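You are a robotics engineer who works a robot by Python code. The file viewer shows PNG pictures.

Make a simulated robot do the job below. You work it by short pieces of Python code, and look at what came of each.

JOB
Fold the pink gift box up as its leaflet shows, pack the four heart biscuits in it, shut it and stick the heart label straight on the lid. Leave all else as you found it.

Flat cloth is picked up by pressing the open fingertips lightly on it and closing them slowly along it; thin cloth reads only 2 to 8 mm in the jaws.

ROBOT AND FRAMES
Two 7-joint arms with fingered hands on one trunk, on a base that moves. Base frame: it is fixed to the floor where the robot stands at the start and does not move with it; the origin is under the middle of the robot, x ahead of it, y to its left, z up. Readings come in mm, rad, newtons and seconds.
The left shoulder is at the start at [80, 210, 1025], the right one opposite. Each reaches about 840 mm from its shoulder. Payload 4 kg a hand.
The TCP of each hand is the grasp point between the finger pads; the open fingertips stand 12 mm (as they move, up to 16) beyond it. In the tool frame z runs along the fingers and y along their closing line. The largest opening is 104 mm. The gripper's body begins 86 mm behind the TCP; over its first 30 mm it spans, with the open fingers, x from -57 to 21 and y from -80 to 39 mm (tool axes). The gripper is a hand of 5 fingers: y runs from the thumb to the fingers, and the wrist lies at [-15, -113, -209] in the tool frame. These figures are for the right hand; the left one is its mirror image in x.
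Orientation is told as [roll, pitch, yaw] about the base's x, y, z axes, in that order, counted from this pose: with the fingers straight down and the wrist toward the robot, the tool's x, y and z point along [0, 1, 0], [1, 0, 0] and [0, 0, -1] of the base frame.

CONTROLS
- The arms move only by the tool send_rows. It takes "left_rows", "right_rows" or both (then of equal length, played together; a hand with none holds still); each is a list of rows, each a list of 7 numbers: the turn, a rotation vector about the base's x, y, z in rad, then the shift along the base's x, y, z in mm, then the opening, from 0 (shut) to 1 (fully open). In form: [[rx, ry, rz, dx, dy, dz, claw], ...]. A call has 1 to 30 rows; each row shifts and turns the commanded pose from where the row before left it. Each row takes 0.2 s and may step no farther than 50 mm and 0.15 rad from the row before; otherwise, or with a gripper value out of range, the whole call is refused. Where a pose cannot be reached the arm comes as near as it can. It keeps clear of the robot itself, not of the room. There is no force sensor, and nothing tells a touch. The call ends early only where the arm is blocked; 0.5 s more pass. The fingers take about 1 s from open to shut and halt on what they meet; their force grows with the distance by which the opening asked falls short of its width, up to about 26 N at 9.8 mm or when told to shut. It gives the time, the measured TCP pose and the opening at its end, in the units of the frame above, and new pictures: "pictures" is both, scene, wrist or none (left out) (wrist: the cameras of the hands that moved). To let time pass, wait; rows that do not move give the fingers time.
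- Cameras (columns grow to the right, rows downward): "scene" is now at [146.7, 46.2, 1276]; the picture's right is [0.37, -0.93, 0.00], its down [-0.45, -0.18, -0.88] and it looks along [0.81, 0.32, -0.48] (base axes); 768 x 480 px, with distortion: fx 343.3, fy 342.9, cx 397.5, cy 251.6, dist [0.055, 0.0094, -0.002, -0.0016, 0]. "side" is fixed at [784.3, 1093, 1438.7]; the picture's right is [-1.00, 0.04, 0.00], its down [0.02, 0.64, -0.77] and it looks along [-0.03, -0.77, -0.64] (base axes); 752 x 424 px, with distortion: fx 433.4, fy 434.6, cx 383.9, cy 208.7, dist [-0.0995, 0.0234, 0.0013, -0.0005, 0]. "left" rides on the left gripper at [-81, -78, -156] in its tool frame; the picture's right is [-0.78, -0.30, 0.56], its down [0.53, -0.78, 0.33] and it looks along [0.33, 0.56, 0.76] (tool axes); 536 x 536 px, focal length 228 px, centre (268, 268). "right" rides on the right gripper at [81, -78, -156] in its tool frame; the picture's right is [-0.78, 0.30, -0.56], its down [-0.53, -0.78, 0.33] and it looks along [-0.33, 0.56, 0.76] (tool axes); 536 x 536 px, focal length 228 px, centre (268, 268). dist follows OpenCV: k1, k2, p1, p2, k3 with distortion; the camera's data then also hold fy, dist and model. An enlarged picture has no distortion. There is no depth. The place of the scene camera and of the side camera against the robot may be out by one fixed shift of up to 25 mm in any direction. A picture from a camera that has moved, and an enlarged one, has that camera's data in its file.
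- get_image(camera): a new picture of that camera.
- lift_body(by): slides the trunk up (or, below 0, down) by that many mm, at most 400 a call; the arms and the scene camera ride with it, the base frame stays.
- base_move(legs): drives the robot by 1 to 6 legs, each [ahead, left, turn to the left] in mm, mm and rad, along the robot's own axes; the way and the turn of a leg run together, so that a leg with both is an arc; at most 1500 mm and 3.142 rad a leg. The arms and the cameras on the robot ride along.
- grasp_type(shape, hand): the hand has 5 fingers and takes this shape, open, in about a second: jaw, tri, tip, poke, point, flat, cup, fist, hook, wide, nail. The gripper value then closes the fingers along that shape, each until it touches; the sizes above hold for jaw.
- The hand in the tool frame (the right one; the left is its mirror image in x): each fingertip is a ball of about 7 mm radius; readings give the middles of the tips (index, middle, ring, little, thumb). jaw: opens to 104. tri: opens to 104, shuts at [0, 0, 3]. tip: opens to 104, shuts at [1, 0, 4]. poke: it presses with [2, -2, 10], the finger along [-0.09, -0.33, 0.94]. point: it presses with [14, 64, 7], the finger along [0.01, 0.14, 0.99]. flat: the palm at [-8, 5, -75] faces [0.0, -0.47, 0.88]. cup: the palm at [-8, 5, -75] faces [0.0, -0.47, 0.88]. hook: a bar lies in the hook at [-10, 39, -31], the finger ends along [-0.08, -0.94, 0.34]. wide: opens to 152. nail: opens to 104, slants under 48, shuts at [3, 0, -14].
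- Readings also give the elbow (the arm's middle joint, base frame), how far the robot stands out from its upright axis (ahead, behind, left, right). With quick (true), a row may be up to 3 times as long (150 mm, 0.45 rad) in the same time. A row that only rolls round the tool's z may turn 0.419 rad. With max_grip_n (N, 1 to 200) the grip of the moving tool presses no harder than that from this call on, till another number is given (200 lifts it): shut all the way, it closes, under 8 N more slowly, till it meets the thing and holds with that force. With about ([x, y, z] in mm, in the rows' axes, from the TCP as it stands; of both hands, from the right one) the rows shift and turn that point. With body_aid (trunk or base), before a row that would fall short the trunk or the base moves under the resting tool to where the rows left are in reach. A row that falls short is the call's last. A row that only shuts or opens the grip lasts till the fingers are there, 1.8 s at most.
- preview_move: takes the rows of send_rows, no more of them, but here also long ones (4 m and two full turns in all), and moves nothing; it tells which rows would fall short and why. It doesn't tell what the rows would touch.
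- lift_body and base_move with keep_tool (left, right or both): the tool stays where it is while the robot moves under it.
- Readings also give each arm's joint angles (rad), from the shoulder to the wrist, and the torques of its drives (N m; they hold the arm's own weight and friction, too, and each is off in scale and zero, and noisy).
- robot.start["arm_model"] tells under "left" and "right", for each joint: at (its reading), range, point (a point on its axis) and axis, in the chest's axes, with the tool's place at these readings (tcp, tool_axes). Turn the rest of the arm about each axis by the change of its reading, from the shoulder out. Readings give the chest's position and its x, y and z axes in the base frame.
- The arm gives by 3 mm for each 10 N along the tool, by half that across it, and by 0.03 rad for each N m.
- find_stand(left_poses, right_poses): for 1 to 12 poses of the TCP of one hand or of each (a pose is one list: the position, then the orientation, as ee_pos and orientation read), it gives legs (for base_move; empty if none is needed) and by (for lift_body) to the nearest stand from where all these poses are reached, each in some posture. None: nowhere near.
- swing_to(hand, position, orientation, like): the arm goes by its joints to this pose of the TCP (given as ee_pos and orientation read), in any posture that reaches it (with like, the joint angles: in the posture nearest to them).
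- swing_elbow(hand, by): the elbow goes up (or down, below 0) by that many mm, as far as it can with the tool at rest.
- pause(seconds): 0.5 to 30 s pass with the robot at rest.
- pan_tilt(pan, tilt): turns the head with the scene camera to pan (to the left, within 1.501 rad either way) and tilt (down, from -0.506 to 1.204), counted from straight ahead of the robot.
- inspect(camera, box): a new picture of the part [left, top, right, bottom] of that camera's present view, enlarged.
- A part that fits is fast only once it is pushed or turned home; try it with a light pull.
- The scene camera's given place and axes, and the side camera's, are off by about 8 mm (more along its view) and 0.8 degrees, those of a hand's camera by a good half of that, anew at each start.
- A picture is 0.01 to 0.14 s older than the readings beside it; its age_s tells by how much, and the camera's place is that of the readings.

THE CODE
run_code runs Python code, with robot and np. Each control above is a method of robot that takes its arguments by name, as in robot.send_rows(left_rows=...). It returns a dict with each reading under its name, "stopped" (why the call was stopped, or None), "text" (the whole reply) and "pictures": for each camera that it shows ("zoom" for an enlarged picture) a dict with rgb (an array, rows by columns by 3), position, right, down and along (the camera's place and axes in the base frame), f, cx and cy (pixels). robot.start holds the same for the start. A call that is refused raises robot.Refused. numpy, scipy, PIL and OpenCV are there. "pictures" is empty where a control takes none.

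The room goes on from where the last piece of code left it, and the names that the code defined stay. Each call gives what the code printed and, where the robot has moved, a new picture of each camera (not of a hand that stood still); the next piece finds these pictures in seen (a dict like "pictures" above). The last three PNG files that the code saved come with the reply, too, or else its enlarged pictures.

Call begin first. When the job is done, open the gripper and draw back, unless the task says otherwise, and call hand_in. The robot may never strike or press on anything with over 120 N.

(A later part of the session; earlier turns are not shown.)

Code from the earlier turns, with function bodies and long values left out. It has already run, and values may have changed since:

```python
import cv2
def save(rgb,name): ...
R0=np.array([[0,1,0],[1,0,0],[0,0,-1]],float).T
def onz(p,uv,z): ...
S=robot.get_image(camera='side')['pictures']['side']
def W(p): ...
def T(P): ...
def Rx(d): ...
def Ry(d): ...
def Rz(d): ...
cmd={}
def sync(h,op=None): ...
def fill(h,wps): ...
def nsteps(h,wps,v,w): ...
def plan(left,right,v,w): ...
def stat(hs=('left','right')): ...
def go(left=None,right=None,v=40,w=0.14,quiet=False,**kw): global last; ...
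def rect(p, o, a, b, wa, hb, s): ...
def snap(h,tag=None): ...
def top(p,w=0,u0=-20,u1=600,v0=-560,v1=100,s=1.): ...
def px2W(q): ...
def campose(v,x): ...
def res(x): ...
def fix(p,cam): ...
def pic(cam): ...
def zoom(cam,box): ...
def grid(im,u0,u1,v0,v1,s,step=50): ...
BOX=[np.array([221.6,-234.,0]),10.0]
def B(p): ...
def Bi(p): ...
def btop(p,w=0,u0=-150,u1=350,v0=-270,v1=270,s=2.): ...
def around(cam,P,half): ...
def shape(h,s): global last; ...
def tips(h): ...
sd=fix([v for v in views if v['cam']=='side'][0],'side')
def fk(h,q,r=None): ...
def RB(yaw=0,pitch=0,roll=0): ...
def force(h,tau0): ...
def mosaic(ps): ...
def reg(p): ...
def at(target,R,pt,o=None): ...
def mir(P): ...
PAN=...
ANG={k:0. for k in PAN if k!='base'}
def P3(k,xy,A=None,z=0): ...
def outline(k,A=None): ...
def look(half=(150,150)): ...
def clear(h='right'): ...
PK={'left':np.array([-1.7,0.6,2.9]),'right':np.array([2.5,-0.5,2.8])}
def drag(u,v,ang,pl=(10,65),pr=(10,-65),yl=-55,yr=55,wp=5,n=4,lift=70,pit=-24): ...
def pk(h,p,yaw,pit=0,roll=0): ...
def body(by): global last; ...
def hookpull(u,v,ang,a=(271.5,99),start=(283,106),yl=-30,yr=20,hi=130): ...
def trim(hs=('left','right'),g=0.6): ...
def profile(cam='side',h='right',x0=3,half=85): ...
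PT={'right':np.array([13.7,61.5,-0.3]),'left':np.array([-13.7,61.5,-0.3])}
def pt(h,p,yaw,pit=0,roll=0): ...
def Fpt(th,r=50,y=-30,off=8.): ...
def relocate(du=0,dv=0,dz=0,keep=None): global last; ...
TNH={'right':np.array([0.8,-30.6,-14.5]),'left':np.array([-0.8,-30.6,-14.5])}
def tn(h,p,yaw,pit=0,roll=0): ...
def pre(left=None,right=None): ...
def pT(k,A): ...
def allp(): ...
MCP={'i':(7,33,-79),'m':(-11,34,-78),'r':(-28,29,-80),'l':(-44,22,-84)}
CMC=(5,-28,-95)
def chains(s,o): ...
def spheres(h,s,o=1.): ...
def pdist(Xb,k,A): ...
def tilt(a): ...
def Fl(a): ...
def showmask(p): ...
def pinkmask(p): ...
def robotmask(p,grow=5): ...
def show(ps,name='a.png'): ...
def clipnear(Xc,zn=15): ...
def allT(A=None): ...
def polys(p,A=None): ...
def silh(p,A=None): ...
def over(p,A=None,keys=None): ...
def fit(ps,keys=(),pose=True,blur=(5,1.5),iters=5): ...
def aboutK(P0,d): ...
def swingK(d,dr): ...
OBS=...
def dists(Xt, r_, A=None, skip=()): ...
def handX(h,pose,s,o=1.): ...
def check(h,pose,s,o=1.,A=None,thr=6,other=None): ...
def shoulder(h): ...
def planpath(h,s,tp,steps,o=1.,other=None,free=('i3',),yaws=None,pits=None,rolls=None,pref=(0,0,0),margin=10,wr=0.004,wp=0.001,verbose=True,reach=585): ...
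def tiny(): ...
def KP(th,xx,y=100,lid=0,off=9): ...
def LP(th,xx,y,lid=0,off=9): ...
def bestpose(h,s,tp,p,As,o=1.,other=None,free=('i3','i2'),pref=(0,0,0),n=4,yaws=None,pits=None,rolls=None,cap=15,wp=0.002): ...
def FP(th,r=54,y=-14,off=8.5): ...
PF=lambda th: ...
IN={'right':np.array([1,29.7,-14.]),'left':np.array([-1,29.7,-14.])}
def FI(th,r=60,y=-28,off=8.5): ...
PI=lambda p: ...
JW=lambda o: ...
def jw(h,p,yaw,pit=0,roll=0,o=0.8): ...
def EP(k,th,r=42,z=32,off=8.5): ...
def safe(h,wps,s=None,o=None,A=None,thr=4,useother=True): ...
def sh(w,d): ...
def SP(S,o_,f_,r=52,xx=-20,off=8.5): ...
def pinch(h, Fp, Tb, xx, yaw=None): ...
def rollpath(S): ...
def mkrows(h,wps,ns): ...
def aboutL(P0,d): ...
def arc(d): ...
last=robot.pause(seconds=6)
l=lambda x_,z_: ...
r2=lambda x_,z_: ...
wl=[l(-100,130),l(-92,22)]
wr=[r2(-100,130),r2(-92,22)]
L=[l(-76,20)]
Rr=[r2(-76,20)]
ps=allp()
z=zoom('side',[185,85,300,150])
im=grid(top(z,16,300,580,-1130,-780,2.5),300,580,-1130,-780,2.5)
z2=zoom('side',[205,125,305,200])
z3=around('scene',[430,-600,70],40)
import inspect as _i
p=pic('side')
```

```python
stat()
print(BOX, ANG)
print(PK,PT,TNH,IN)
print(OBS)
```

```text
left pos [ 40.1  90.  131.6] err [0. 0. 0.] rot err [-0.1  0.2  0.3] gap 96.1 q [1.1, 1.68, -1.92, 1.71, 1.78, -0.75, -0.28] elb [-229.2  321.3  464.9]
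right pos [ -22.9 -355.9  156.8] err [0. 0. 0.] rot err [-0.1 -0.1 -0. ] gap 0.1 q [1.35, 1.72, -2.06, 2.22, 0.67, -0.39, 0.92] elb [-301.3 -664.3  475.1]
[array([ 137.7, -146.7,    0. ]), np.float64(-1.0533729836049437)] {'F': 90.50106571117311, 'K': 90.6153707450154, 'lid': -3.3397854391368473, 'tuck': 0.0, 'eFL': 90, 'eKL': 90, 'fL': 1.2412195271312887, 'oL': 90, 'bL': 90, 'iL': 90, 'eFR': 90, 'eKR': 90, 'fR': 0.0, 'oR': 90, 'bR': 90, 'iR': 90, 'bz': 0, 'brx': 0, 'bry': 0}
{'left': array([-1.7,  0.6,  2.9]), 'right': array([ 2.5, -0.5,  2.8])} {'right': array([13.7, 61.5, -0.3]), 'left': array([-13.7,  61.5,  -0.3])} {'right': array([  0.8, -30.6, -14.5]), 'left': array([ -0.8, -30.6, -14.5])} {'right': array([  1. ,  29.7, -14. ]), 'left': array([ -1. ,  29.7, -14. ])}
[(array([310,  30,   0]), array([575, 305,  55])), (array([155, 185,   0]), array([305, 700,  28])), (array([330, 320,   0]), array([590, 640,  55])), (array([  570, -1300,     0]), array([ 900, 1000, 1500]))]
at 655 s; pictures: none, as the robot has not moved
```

```python
print(MCP,CMC)
print(last.keys())
w=[(np.array([10,-330,300.]),RB(30,10),1.)]
safe('right',w); pre(right=w)
go(right=w)
shape('right','flat')
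print(last['text'])
p=around('side',cmd['right'][0],100); save(p['rgb'],'a.png')
p=around('scene',cmd['right'][0],150); save(p['rgb'],'b.png')
```

```text
{'i': (7, 33, -79), 'm': (-11, 34, -78), 'r': (-28, 29, -80), 'l': (-44, 22, -84)} (5, -28, -95)
dict_keys(['stopped', 'text', 't', 'left_ee_pos', 'left_orientation', 'left_finger_gap', 'left_shape', 'left_fingertips', 'left_joint angles', 'left_joint torques', 'left_elbow', 'right_ee_pos', 'right_orientation', 'right_finger_gap', 'right_shape', 'right_fingertips', 'right_joint angles', 'right_joint torques', 'right_elbow', "left joints allow a turn about the tool's z of", 'trunk travel left (down, up)', 'robot x, y, heading', 'stands out', 'chest position', 'chest axes', 'head pan, tilt', 'pictures'])
safe right []
['every row is in reach']
right pos [  15.1 -328.7  300.7] err [5.1 1.3 0.7] rot err [0.1 0.1 0.1] gap 0.1 q [0.97, 1.66, -1.24, 1.9, 1.57, -1.43, 0.44] elb [-195.9 -628.7  449. ]
t: 658.5
left_ee_pos: [506.7, 770.7, 930.4]
left_orientation: [-0.001, 0.174, -0.488]
left_finger_gap: 96.1
left_shape: point
left_fingertips: [[-14.2, 61.7, 0.1], [9.2, -7.0, -56.9], [23.5, -10.0, -63.6], [37.2, -9.8, -67.2], [-17.6, 31.5, -26.5]]
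left_joint angles: [1.101, 1.679, -1.929, 1.71, 1.766, -0.742, -0.274]
left_joint torques: [-0.79, 12.32, 3.13, 0.23, 0.15, 0.57, 0.07]
left_elbow: [182.0, 918.0, 1267.8]
right_ee_pos: [599.9, 361.8, 1100.7]
right_orientation: [0.003, 0.173, 0.799]
right_finger_gap: 96.0
right_shape: flat
right_fingertips: [[12.7, 95.2, -24.0], [-10.7, 103.4, -16.2], [-33.9, 90.5, -16.6], [-55.7, 67.0, -28.6], [41.7, 56.3, -47.7]]
right_joint angles: [0.976, 1.658, -1.237, 1.897, 1.566, -1.424, 0.44]
right_joint torques: [0.7, 12.25, 4.53, -0.68, -0.39, 0.79, 0.06]
right_elbow: [486.7, 14.5, 1249.8]
trunk travel left (down, up): [-601.0, 239.0]
robot x, y, heading: [130.8, 399.6, 0.288]
stands out: [550.0, 270.0, 555.0, 537.0]
chest position: [131.1, 398.2, 1228.1]
chest axes: [[0.959, 0.2835, -0.0024], [-0.2835, 0.959, -0.0002], [0.0023, 0.0009, 1.0]]
head pan, tilt: [0.0, 0.949]
at 658 s; pictures: scene, right, side, a.png, b.png
```

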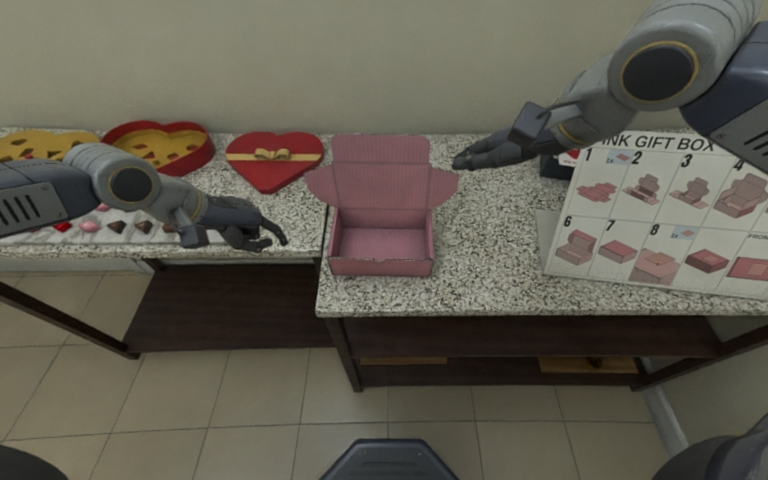

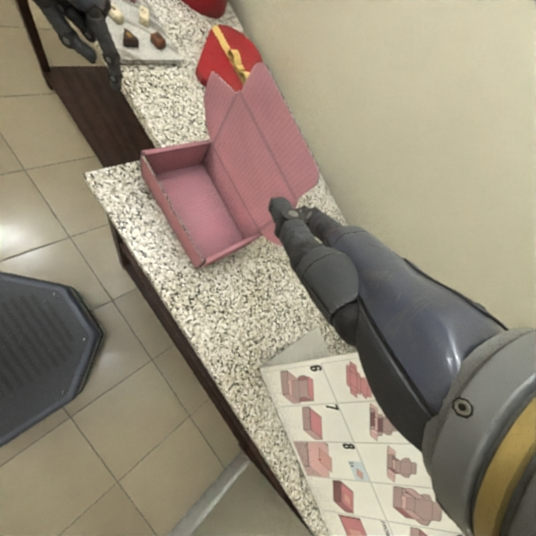

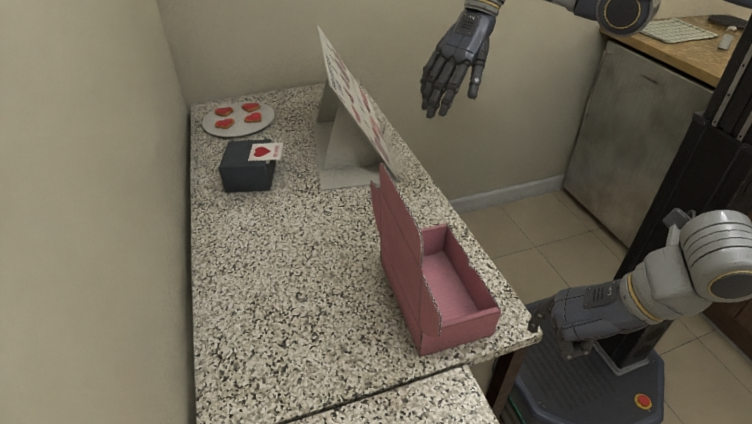

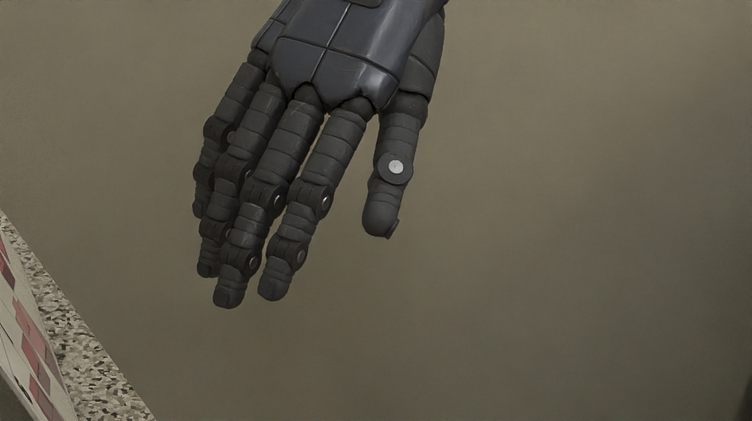

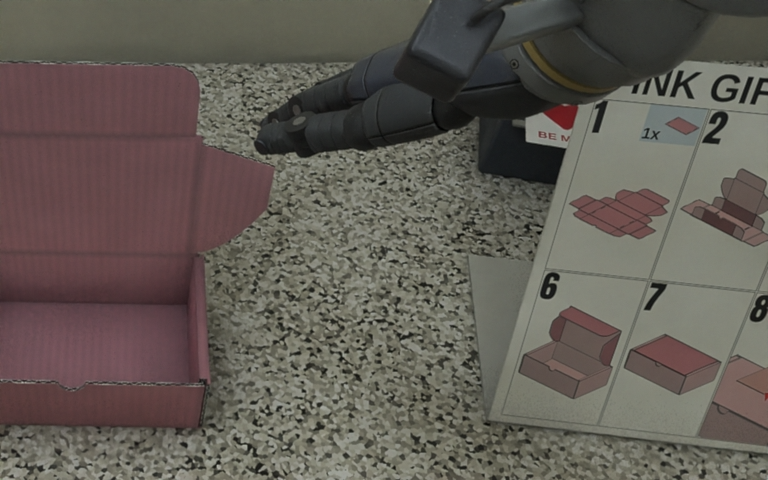

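```python
_chains0=chains
FT={'i':(12.7,95.2,-24.0),'m':(-10.7,103.4,-16.2),'r':(-33.9,90.5,-16.6),'l':(-55.7,67,-28.6),'t':(41.7,56.3,-47.7)}
def chains(s,o):
    if s=='flat':
        d={k:[tuple(np.array(MCP[k])*(1-t)+np.array(FT[k])*t) for t in (0.5,0.8,1)] for k in 'imrl'}
        d['t']=[(30,10,-72),(38,40,-56),FT['t']]; return d
    return _chains0(s,o)
def RF(yaw,slope=0,roll=0): return Rz(BOX[1]+yaw)@Ry(slope)@Rx(roll)@Ry(-41.7)@R0
FM={'right':np.array(FT['m']),'left':np.array(FT['m'])*[-1,1,1]}
def fl(h,p,yaw,slope=0,roll=0): return at(B(p),RF(yaw,slope,roll),FM[h],1.)
def tuckpt(ph,th,y=-15):
    A={'lid':th,'tuck':ph}
    if ph+th<=88: return P3('tuck',(328,y),A)+[22,0,11]
    return P3('tuck',(265.5+42,y),A,-10)
hold=jw('left',[-38,38,2.5],-88,2,0,0.66)
for ph,th in [(0,0),(15,0),(30,2),(50,4),(70,6),(90,6),(105,6),(120,6)]:
    w=fl('right',tuckpt(ph,th),20,0,-12); A={'lid':th,'tuck':ph}
    print(ph,tuckpt(ph,th),'|',check('right',w,'flat',A=A,other=(hold[:2],'jaw',0.66)),'|',check('left',hold,'jaw',0.66,A=A))
ws=[fl('right',tuckpt(0,0)+[-60,-30,30],20,0,-12)]+[fl('right',tuckpt(ph,4),20,0,-12) for ph in (0,50,90,120)]
pre(right=ws); safe('right',ws[:1])
print(shoulder('right'),[np.linalg.norm(w[0]+w[1]@[-15,-113,-209]-shoulder('right')) for w in ws])
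```

```text
0 [ 86.2 -15.  273.4] | l3-tuck:-1 i3-tuck:-1 r2-tuck:1 | m3-base:-7 i3-base:-7 t3-base:-6 m3-table:-7 i3-table:-6 t3-table:-3
15 [ 70.  -15.  271.1] | l3-tuck:-1 i3-tuck:-1 r2-tuck:1 | m3-base:-7 i3-base:-7 t3-base:-6 m3-table:-7 i3-table:-6 t3-table:-3
30 [ 48.6 -15.  263.4] | l3-tuck:-2 i3-tuck:-1 r2-tuck:1 | m3-base:-7 i3-base:-7 t3-base:-6 m3-table:-7 i3-table:-6 t3-table:-3
50 [ 26.8 -15.  246.7] | l3-tuck:-2 i3-tuck:-2 r2-tuck:1 | m3-base:-7 i3-base:-7 t3-base:-6 m3-table:-7 i3-table:-6 t3-table:-3
70 [ 12.5 -15.  224.5] | l3-tuck:-2 i3-tuck:-2 r2-tuck:0 | m3-base:-7 i3-base:-7 t3-base:-6 wrist-tuck:4 m3-table:-7 i3-table:-6 t3-table:-3
90 [  8.4 -15.  204.1] | l3-tuck:-2 r3-tuck:-2 i3-tuck:-1 | m3-base:-7 i3-base:-7 t3-base:-6 wrist-tuck:-2 cuff-tuck:1 m3-table:-7 i3-table:-6 t3-table:-3
105 [  8.6 -15.  192.9] | r3-tuck:-1 m3-tuck:2 l3-tuck:3 | m3-base:-7 i3-base:-7 t3-base:-6 wrist-tuck:-4 cuff-tuck:-4 m3-table:-7 i3-table:-6 t3-table:-3
120 [ 11.6 -15.  182. ] | r3-tuck:-0 m3-tuck:2 | m3-base:-7 i3-base:-7 t3-base:-6 cuff-tuck:-2 wrist-tuck:1 m3-table:-7 i3-table:-6 t3-table:-3
['every row is in reach']
safe right []
[-349.7 -370.7  427.2] [np.float64(281.3784851009326), np.float64(343.5269987663102), np.float64(320.3621002624046), np.float64(335.402091653284), np.float64(351.95266081459334)]
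at 658 s; pictures: scene, side
```

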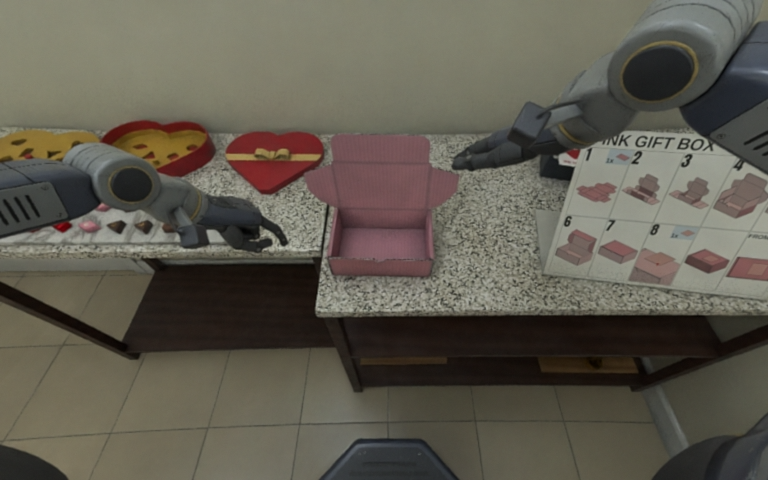

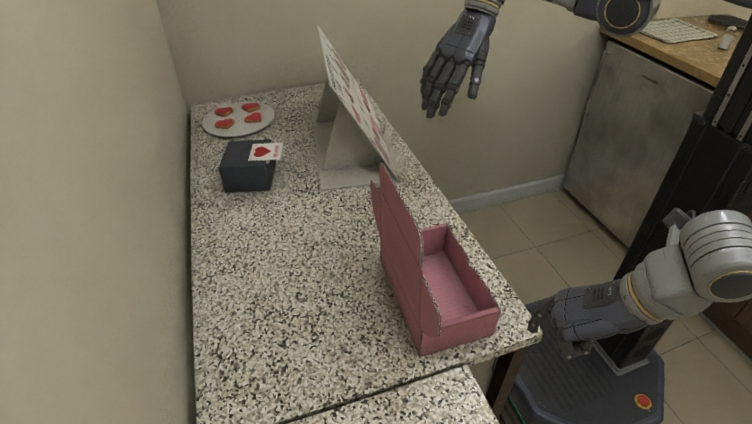

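```python
hold=jw('left',[-27,42,3],-58,2,0,0.62)
for ph,th in [(70,6),(90,6),(105,6),(125,8)]:
    w=fl('right',tuckpt(ph,th),20,0,-12); A={'lid':th,'tuck':ph}
    print(ph,'|',check('right',w,'flat',A=A,other=(hold[:2],'jaw',0.62)),'|',check('left',hold,'jaw',0.62,A=A,thr=12))
relocate(du=-60)
shape('left','jaw')
up=(hold[0]+[0,0,105],hold[1],0.62)
wl=[(np.array([10,40,150.]),hold[1],0.62),up]
safe('left',wl+[(hold[0]+[0,0,15],hold[1],0.62)]); pre(left=wl+[hold])
go(left=wl); trim(['left'])
ps=look((190,200)); fit(ps,('lid','tuck')); show(ps)
```

```text
70 | l3-tuck:-2 i3-tuck:-2 r2-tuck:0 | i3-base:-7 m3-base:-7 t3-base:-5 t1-F:2 t2-F:4 t3-F:6 m3-table:-6 i3-table:-6 t3-table:-3
90 | l3-tuck:-2 r3-tuck:-2 i3-tuck:-1 | i3-base:-7 m3-base:-7 t3-base:-5 t1-F:2 t2-F:4 t3-F:6 m3-table:-6 i3-table:-6 t3-table:-3
105 | r3-tuck:-1 m3-tuck:2 l3-tuck:3 | i3-base:-7 m3-base:-7 t3-base:-5 t1-F:2 t2-F:4 t3-F:6 m3-table:-6 i3-table:-6 t3-table:-3
125 | r3-tuck:-0 m3-tuck:2 | i3-base:-7 m3-base:-7 t3-base:-5 t1-F:2 t2-F:4 t3-F:6 m3-table:-6 i3-table:-6 t3-table:-3
chest [-486.7 -158.   426.9] [71.1, 378.9, 0.287]
safe left ['2:t1-F:3']
['every row is in reach']
left pos [ 111.7 -104.4  111. ] err [ 0.2 -0.1  0. ] rot err [ 0.1 -0.   0.2] gap 67.6 q [0.44, 1.45, -1.79, 1.11, 1.84, -0.76, -0.49] elb [-146.3  193.1  397.7]
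BOX [ 136.7 -146.2] -1.07 {'lid': -4.3, 'tuck': 1.7} cost 353
at 664 s; pictures: scene, right, left, side, a.png
```

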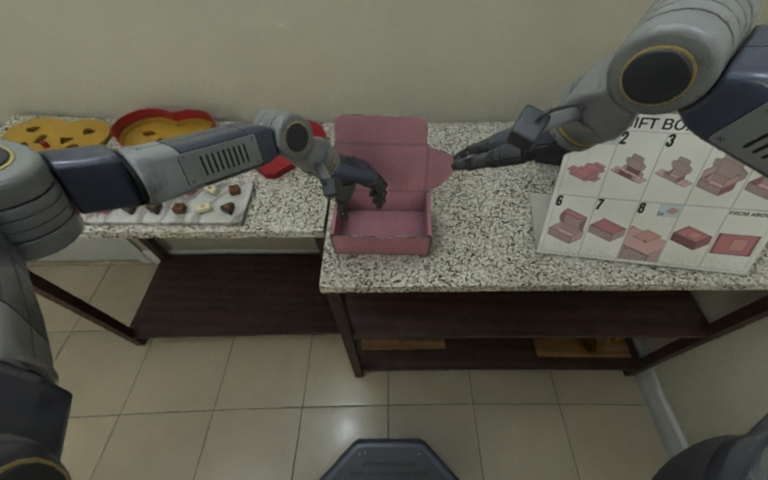

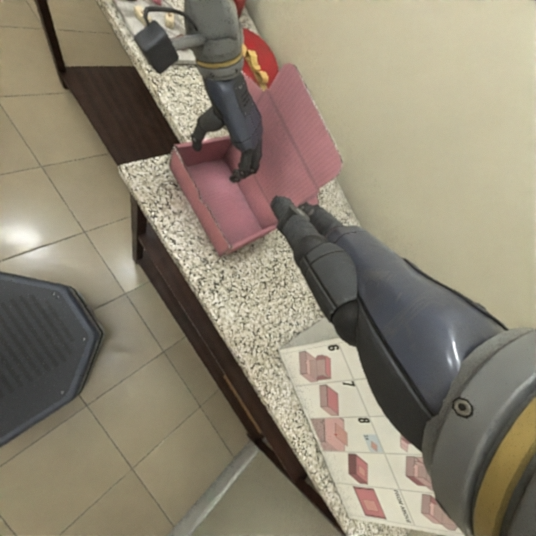

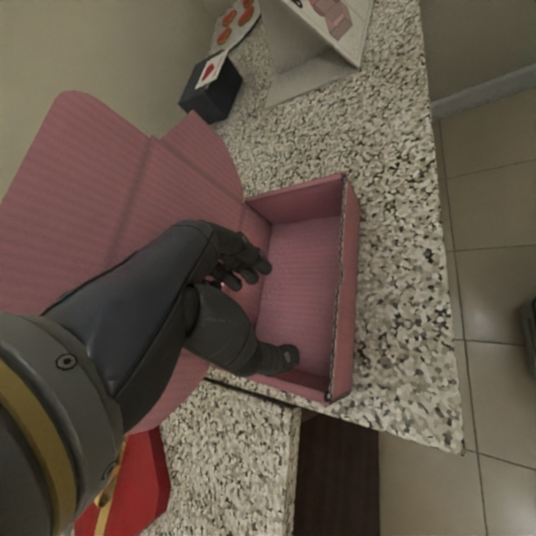

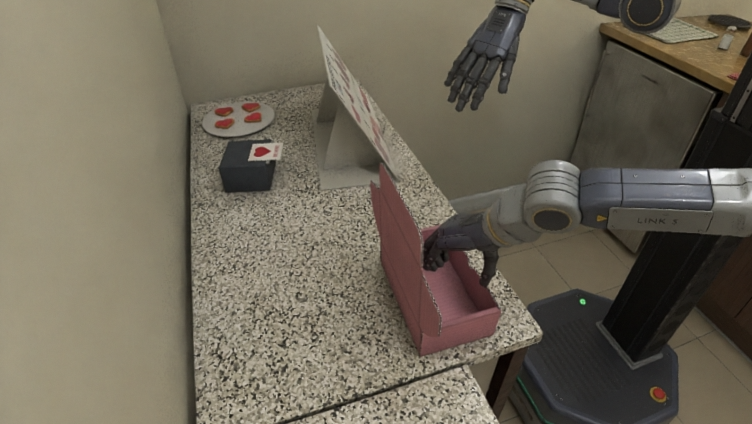

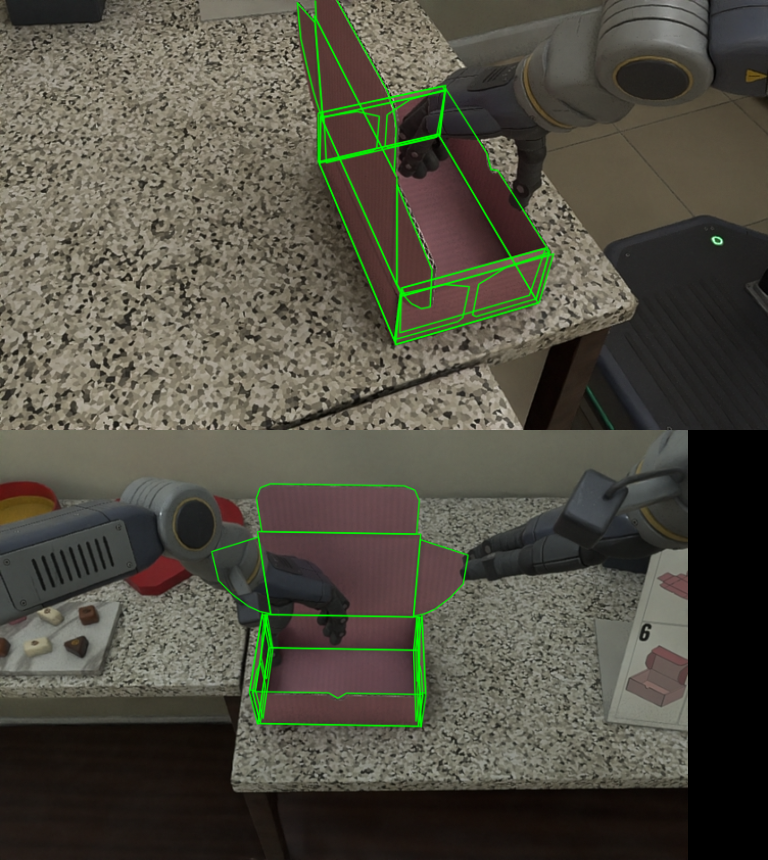

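```python
hold=jw('left',[-22,38,3],-60,2,0,0.62)
go(left=[(hold[0]+[0,0,90],hold[1],0.62),(hold[0]+[0,0,15],hold[1],0.62)],v=30,quiet=True)
go(left=[hold],v=8)
e0=P3('tuck',(328,-15)); print(e0)
ws=[fl('right',e0+[-50,-60,60],20,0,-12),fl('right',e0+[22,0,24],20,0,-12)]
safe('right',ws); go(right=ws); trim(['right']); print(np.array([Bi(t) for t in tips('right')]))
p=around('side',B([40,0,190]),200); save(p['rgb'],'a.png'); p=around('scene',B([40,0,190]),200); save(p['rgb'],'b.png')
```

```text
left pos [ 117.4 -109.7   13.6] err [ 1.9 -1.8  7.6] rot err [-1.1 -0.7  0.2] gap 65.7 q [0.36, 1.23, -1.77, 0.88, 1.87, -0.67, -0.75] elb [-149.2  165.   333.7]
[ 76.8 -15.  262.1]
safe right []
right pos [ 172.7 -189.9  204.8] err [-1.8  0.7  0.1] rot err [0.1 0.1 0. ] gap 96.0 q [0.53, 0.97, -1.45, 1.52, -0.21, -0.69, 1.0] elb [-204.9 -511.6  254. ]
[[ 78.4   2.8 283.6]
 [ 96.8 -14.2 290.5]
 [ 94.8 -37.  292.5]
 [ 79.8 -67.8 292.2]
 [ 29.1  12.6 267.4]]
at 668 s; pictures: scene, right, left, side, a.png, b.png
```

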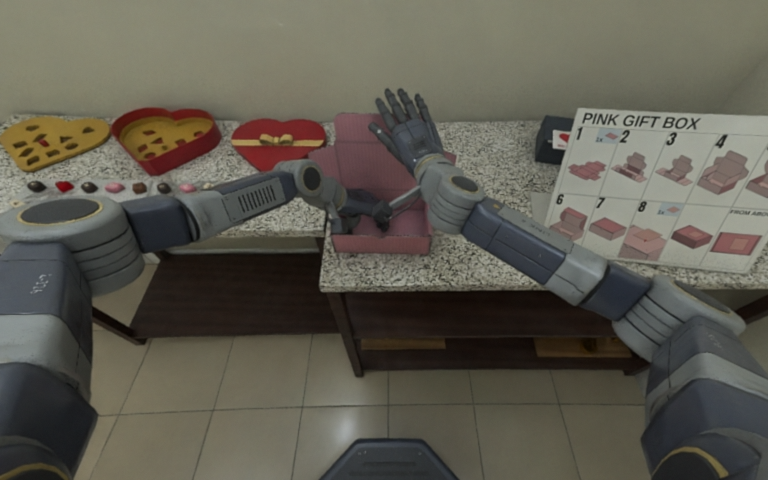

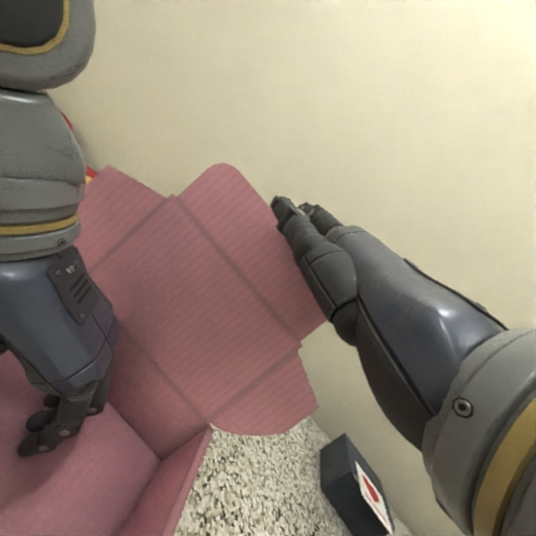

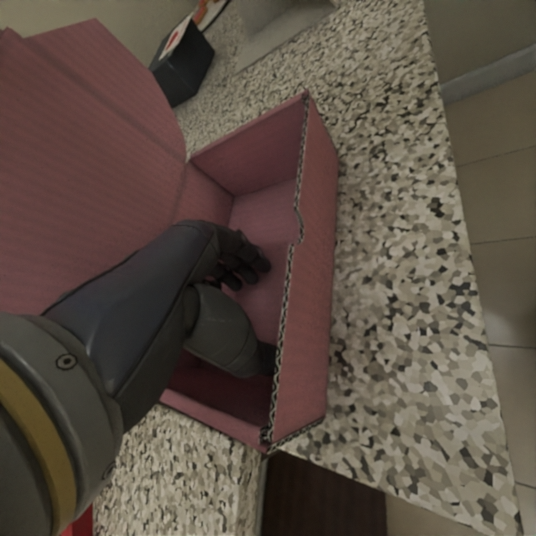

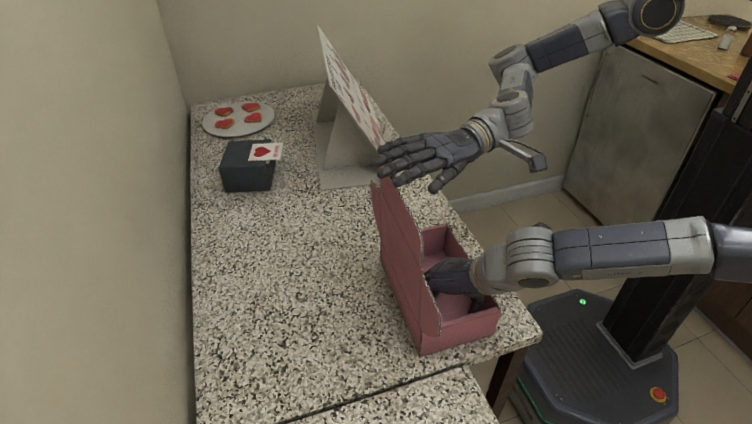

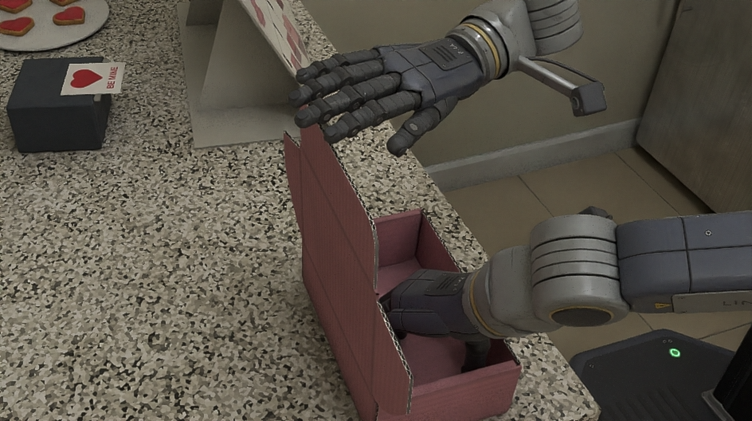

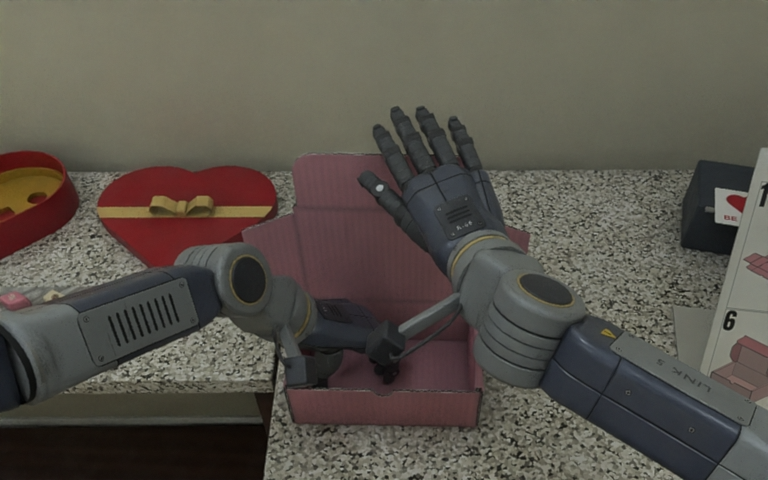

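```python
ft=np.array(last['right_fingertips']); print(ft)
for k,t in zip('imrlt',ft): FT[k]=tuple(t)
FM={'right':np.array(FT['m']),'left':np.array(FT['m'])*[-1,1,1]}
def tuckpose(ph,th,slope,dz=0,y=-15,roll=-5):
    A={'lid':th,'tuck':ph}
    p=P3('tuck',(328,y),A)+[24,0,30] if ph+th<=88 else P3('tuck',(265.5+42,y),A,-8)+[0,0,25]
    for _ in range(12):
        w=fl('right',p,20,slope,roll); X,r_,nm=handX('right',w,'flat'); d=dists(X,r_,A)['tuck']; p=p-[0,0,0.8*d.min()]
    return fl('right',p+[0,0,dz],20,slope,roll)
ws=[tuckpose(1.7,-4.3,14,8),tuckpose(3,-3,14,1),tuckpose(10,2,14),tuckpose(20,4,11),tuckpose(32,5,7),tuckpose(45,5,3)]
for w in ws: print(Bi(w[0]+w[1]@FM['right']))
go(right=ws[:1],v=15,w=0.08,quiet=True); go(right=ws[1:],v=8,w=0.05)
ps=[around('side',B([40,0,140]),200),around('scene',B([40,0,140]),200)]; ANG.update(lid=5,tuck=45); fit(ps,('lid','tuck'),pose=False); show(ps)
```

```text
[[ 11.9  96.1 -25.7]
 [-11.3 106.1 -19.6]
 [-32.   97.3 -24.4]
 [-55.2  75.5 -36.8]
 [ 40.8  57.1 -46.4]]
[100.8 -15.  277.6]
[ 95.  -15.  270.9]
[ 70.7 -15.  268.6]
[ 53.8 -15.  265.2]
[ 39.4 -15.  259. ]
[ 29.2 -15.  250.4]
right pos [  99.  -182.1  168.1] err [ 1.4 -1.  -0. ] rot err [-0.  -0.1 -0.1] gap 0.0 q [0.67, 0.82, -1.59, 1.72, -0.29, -0.78, 1.08] elb [-246.7 -523.3  221.5]
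BOX [ 136.7 -146.2] -1.07 {'lid': -18.5, 'tuck': 107.1} cost 1669
at 673 s; pictures: scene, right, side, a.png
```

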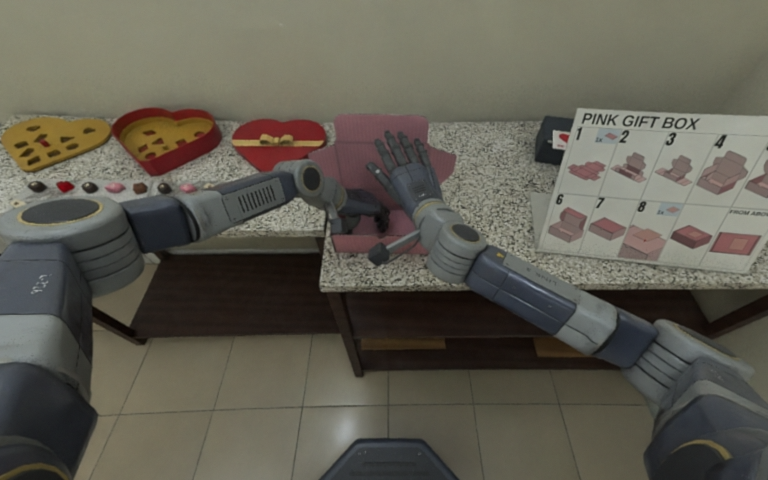

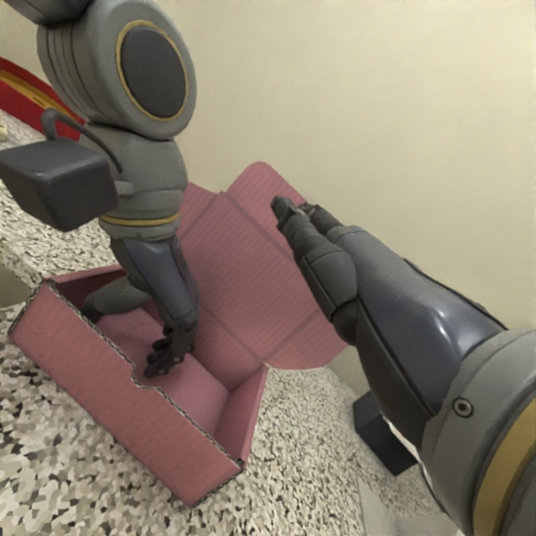

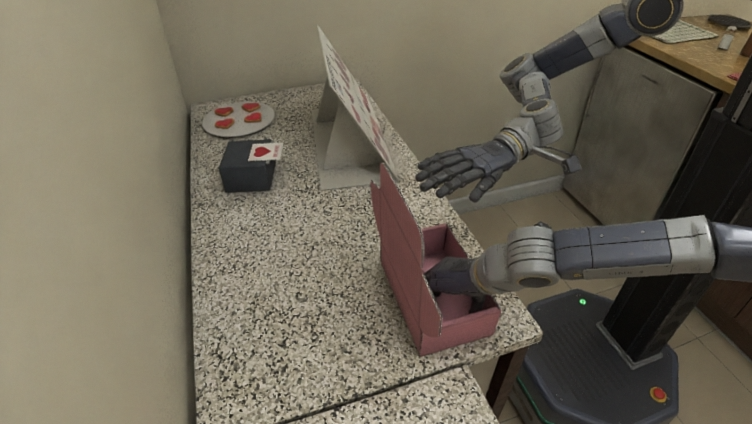

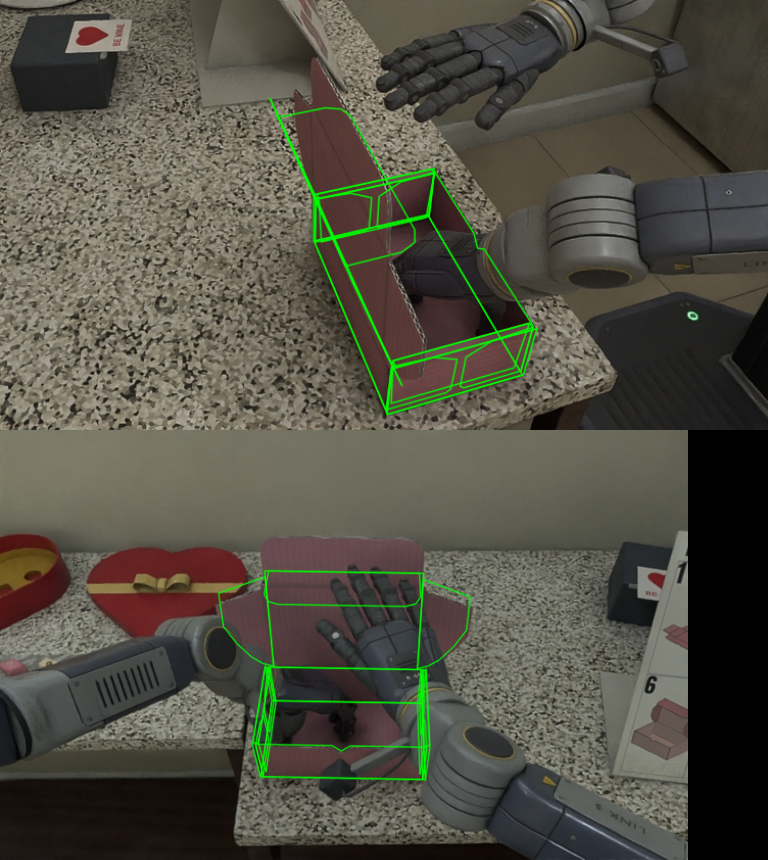

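```python
ANG.update(lid=-4,tuck=1.7)
ps=[around('side',B([40,0,140]),200),around('scene',B([40,0,140]),200)]; fit(ps,('lid','tuck'),pose=False)
def tuckpose(ph,th,slope,dz=0,y=-15,roll=-5,ov=28,yaw=12):
    A={'lid':th,'tuck':ph}
    p=P3('tuck',(328,y),A)+[ov,0,30] if ph+th<=88 else P3('tuck',(265.5+40,y),A,-8)+[0,0,25]
    for _ in range(14):
        w=fl('right',p,yaw,slope,roll); X,r_,nm=handX('right',w,'flat'); d=dists(X,r_,A)['tuck']; p=p-[0,0,0.8*d.min()]
    return fl('right',p+[0,0,dz],yaw,slope,roll)
t0,l0=ANG['tuck'],ANG['lid']
ws=[sh(tuckpose(t0,l0,28,30),[-50,0,0]),tuckpose(t0,l0,28,30),tuckpose(t0,l0,28,3),tuckpose(6,7,28,-1)]
for w in ws: print(Bi(w[0]+w[1]@FM['right']))
safe('right',ws[:3])
go(right=ws[:2],v=30,quiet=True); go(right=ws[2:],v=8); print(np.array([Bi(t) for t in tips('right')]))
ps=[around('side',B([40,0,140]),200),around('scene',B([40,0,140]),200)]; fit(ps,('lid','tuck'),pose=False); show(ps)
```

```text
BOX [ 136.7 -146.2] -1.07 {'lid': -3.5, 'tuck': 0.7} cost 800
[ 53.4 -15.  293.1]
[103.4 -15.  293.1]
[103.4 -15.  266.1]
[ 62.3 -15.  259.8]
safe right ['2:i3-tuck:3']
right pos [ 101.3 -178.8  214.6] err [ 0.3 -1.4 -0.5] rot err [-0.1 -0.3 -0.1] gap 0.0 q [0.36, 1.18, -1.31, 1.61, 0.45, -1.3, 0.87] elb [-157.1 -483.1  309. ]
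[[ 47.    3.2 261.8]
 [ 62.4 -16.4 259.8]
 [ 58.1 -38.6 264. ]
 [ 40.2 -66.5 272.6]
 [ -3.   21.7 269.9]]
BOX [ 136.7 -146.2] -1.07 {'lid': 8.0, 'tuck': -5.5} cost 620
at 677 s; pictures: scene, right, side, a.png
```

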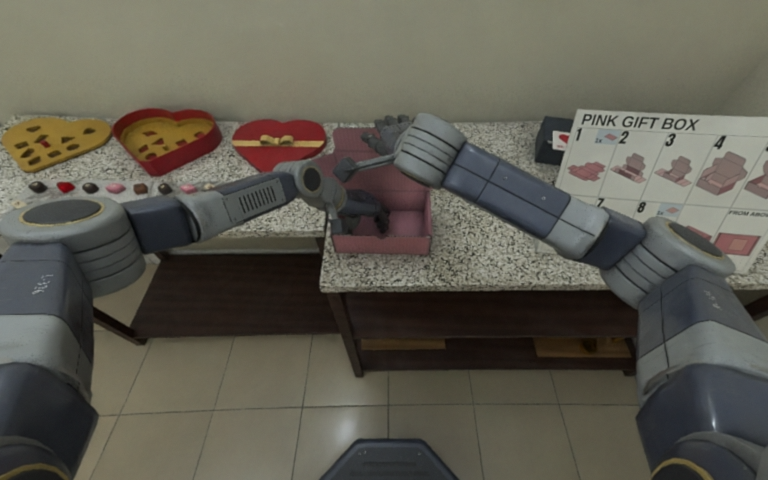

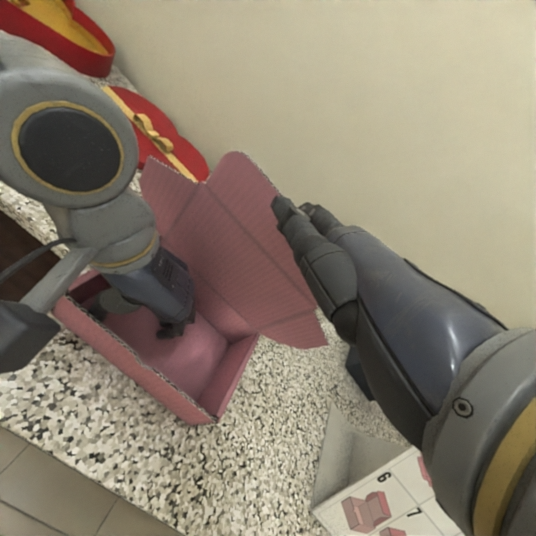

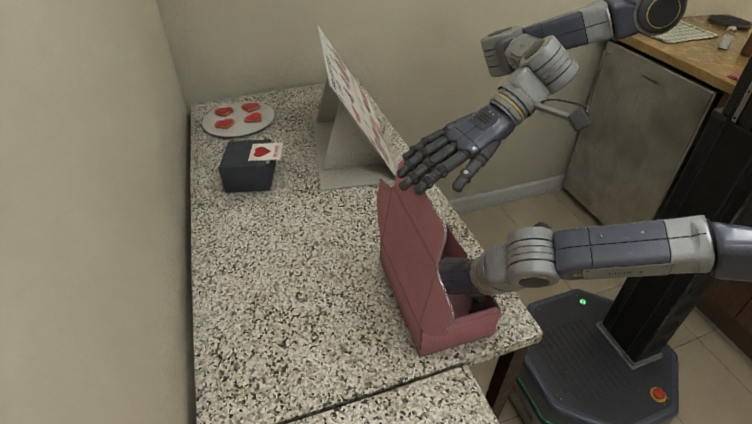

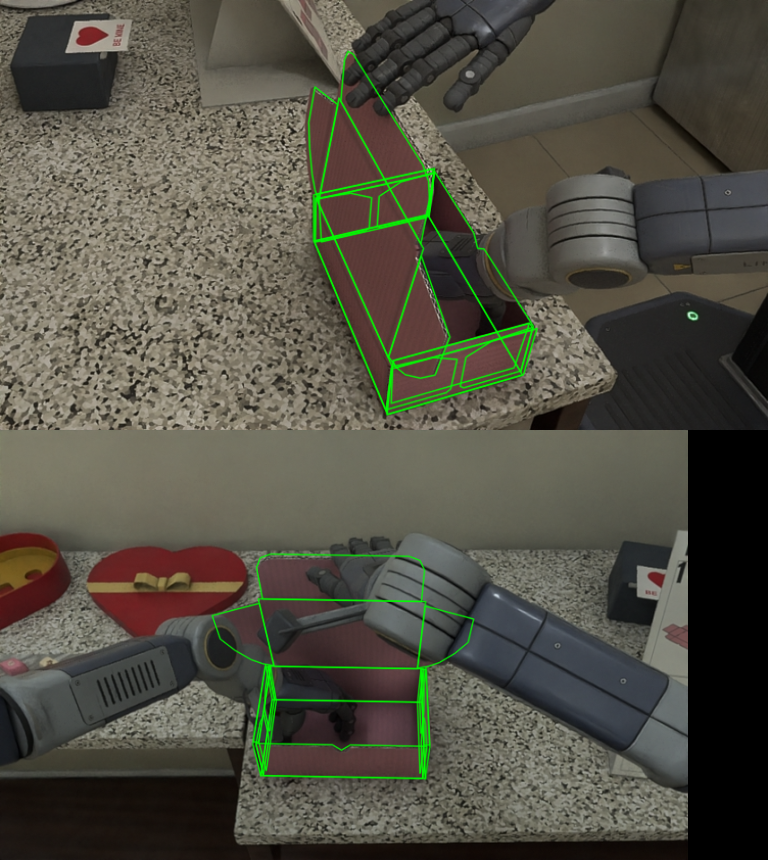

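```python
p=around('side',B([50,40,200]),110); save(p['rgb'],'a.png')
p2=pic('left'); 
print(P3('tuck',(328,0)))
save(cv2.resize(pic('right')['rgb'][100:400,100:400],None,fx=3,fy=3,interpolation=cv2.INTER_CUBIC),'b.png')
fit([p],('lid','tuck'),pose=False); print(P3('tuck',(328,0))); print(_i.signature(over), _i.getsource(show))
save(over(p),'c.png')
```

```text
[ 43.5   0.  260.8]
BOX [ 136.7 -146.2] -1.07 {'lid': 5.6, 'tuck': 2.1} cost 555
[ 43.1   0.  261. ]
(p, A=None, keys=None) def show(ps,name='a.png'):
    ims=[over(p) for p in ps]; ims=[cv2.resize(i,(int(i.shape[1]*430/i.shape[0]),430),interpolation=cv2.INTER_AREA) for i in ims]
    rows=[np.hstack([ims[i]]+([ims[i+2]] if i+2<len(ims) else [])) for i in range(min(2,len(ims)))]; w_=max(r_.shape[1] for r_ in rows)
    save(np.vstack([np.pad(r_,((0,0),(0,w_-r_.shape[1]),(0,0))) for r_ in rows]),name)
at 677 s; pictures: a.png, b.png, c.png
```

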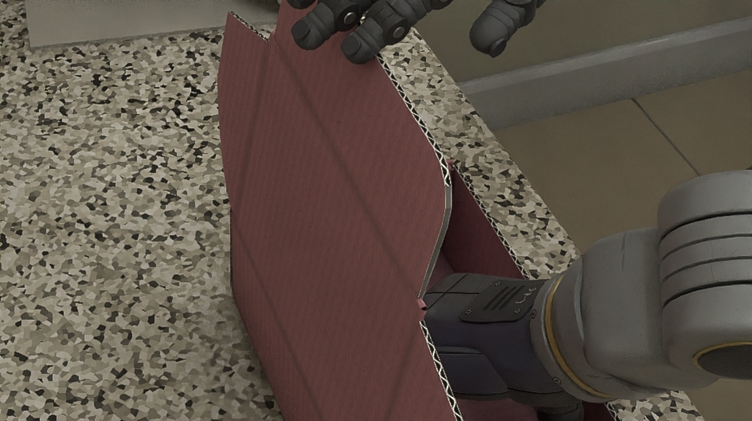

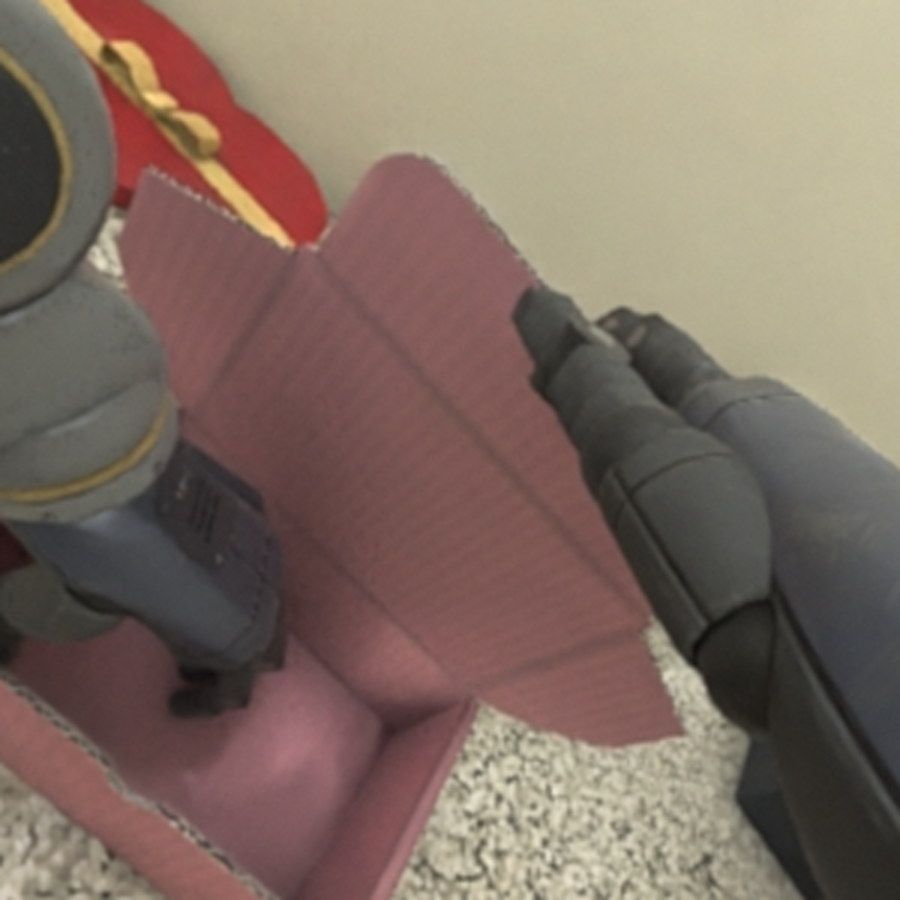

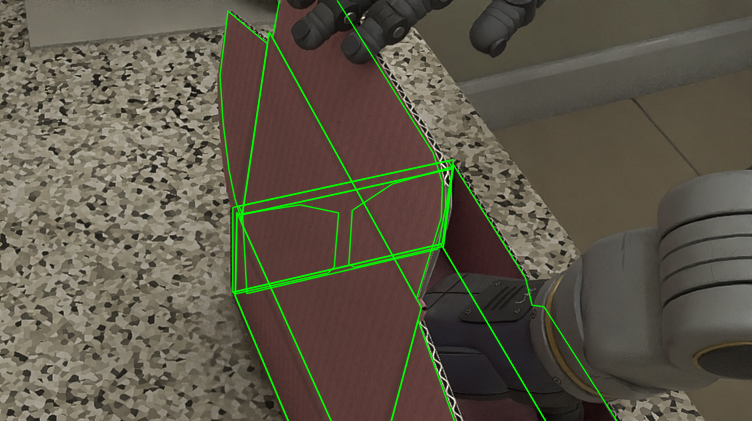

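```python
ws=[tuckpose(10,10,28,-3),tuckpose(22,9,24,-2),tuckpose(40,7,16,-1)]
for w in ws: print(Bi(w[0]+w[1]@FM['right']))
go(right=ws,v=6,w=0.05); print(np.array([Bi(t) for t in tips('right')]))
ps=[around('side',B([40,0,160]),170),around('scene',B([40,0,140]),200)]; ANG.update(lid=10,tuck=30); fit(ps[:1],('lid','tuck'),pose=False); show(ps); save(ps[0]['rgb'],'b.png')
```

```text
[ 48.3 -15.  254.6]
[ 39.8 -15.  252.4]
[ 30.9 -15.  246.4]
right pos [  81.9 -176.8  186.3] err [ 1.1 -2.2  4.2] rot err [ 0.4 -0.7  0.3] gap 0.0 q [0.48, 1.01, -1.5, 1.76, 0.04, -1.19, 1.08] elb [-191.5 -503.7  266.3]
[[ 15.6   2.9 250.7]
 [ 31.2 -17.3 251.7]
 [ 26.3 -39.7 253.7]
 [  7.4 -67.9 257. ]
 [-35.3  20.2 249.8]]
BOX [ 136.7 -146.2] -1.07 {'lid': 18.3, 'tuck': -0.2} cost 280
at 680 s; pictures: scene, right, side, a.png, b.png
```

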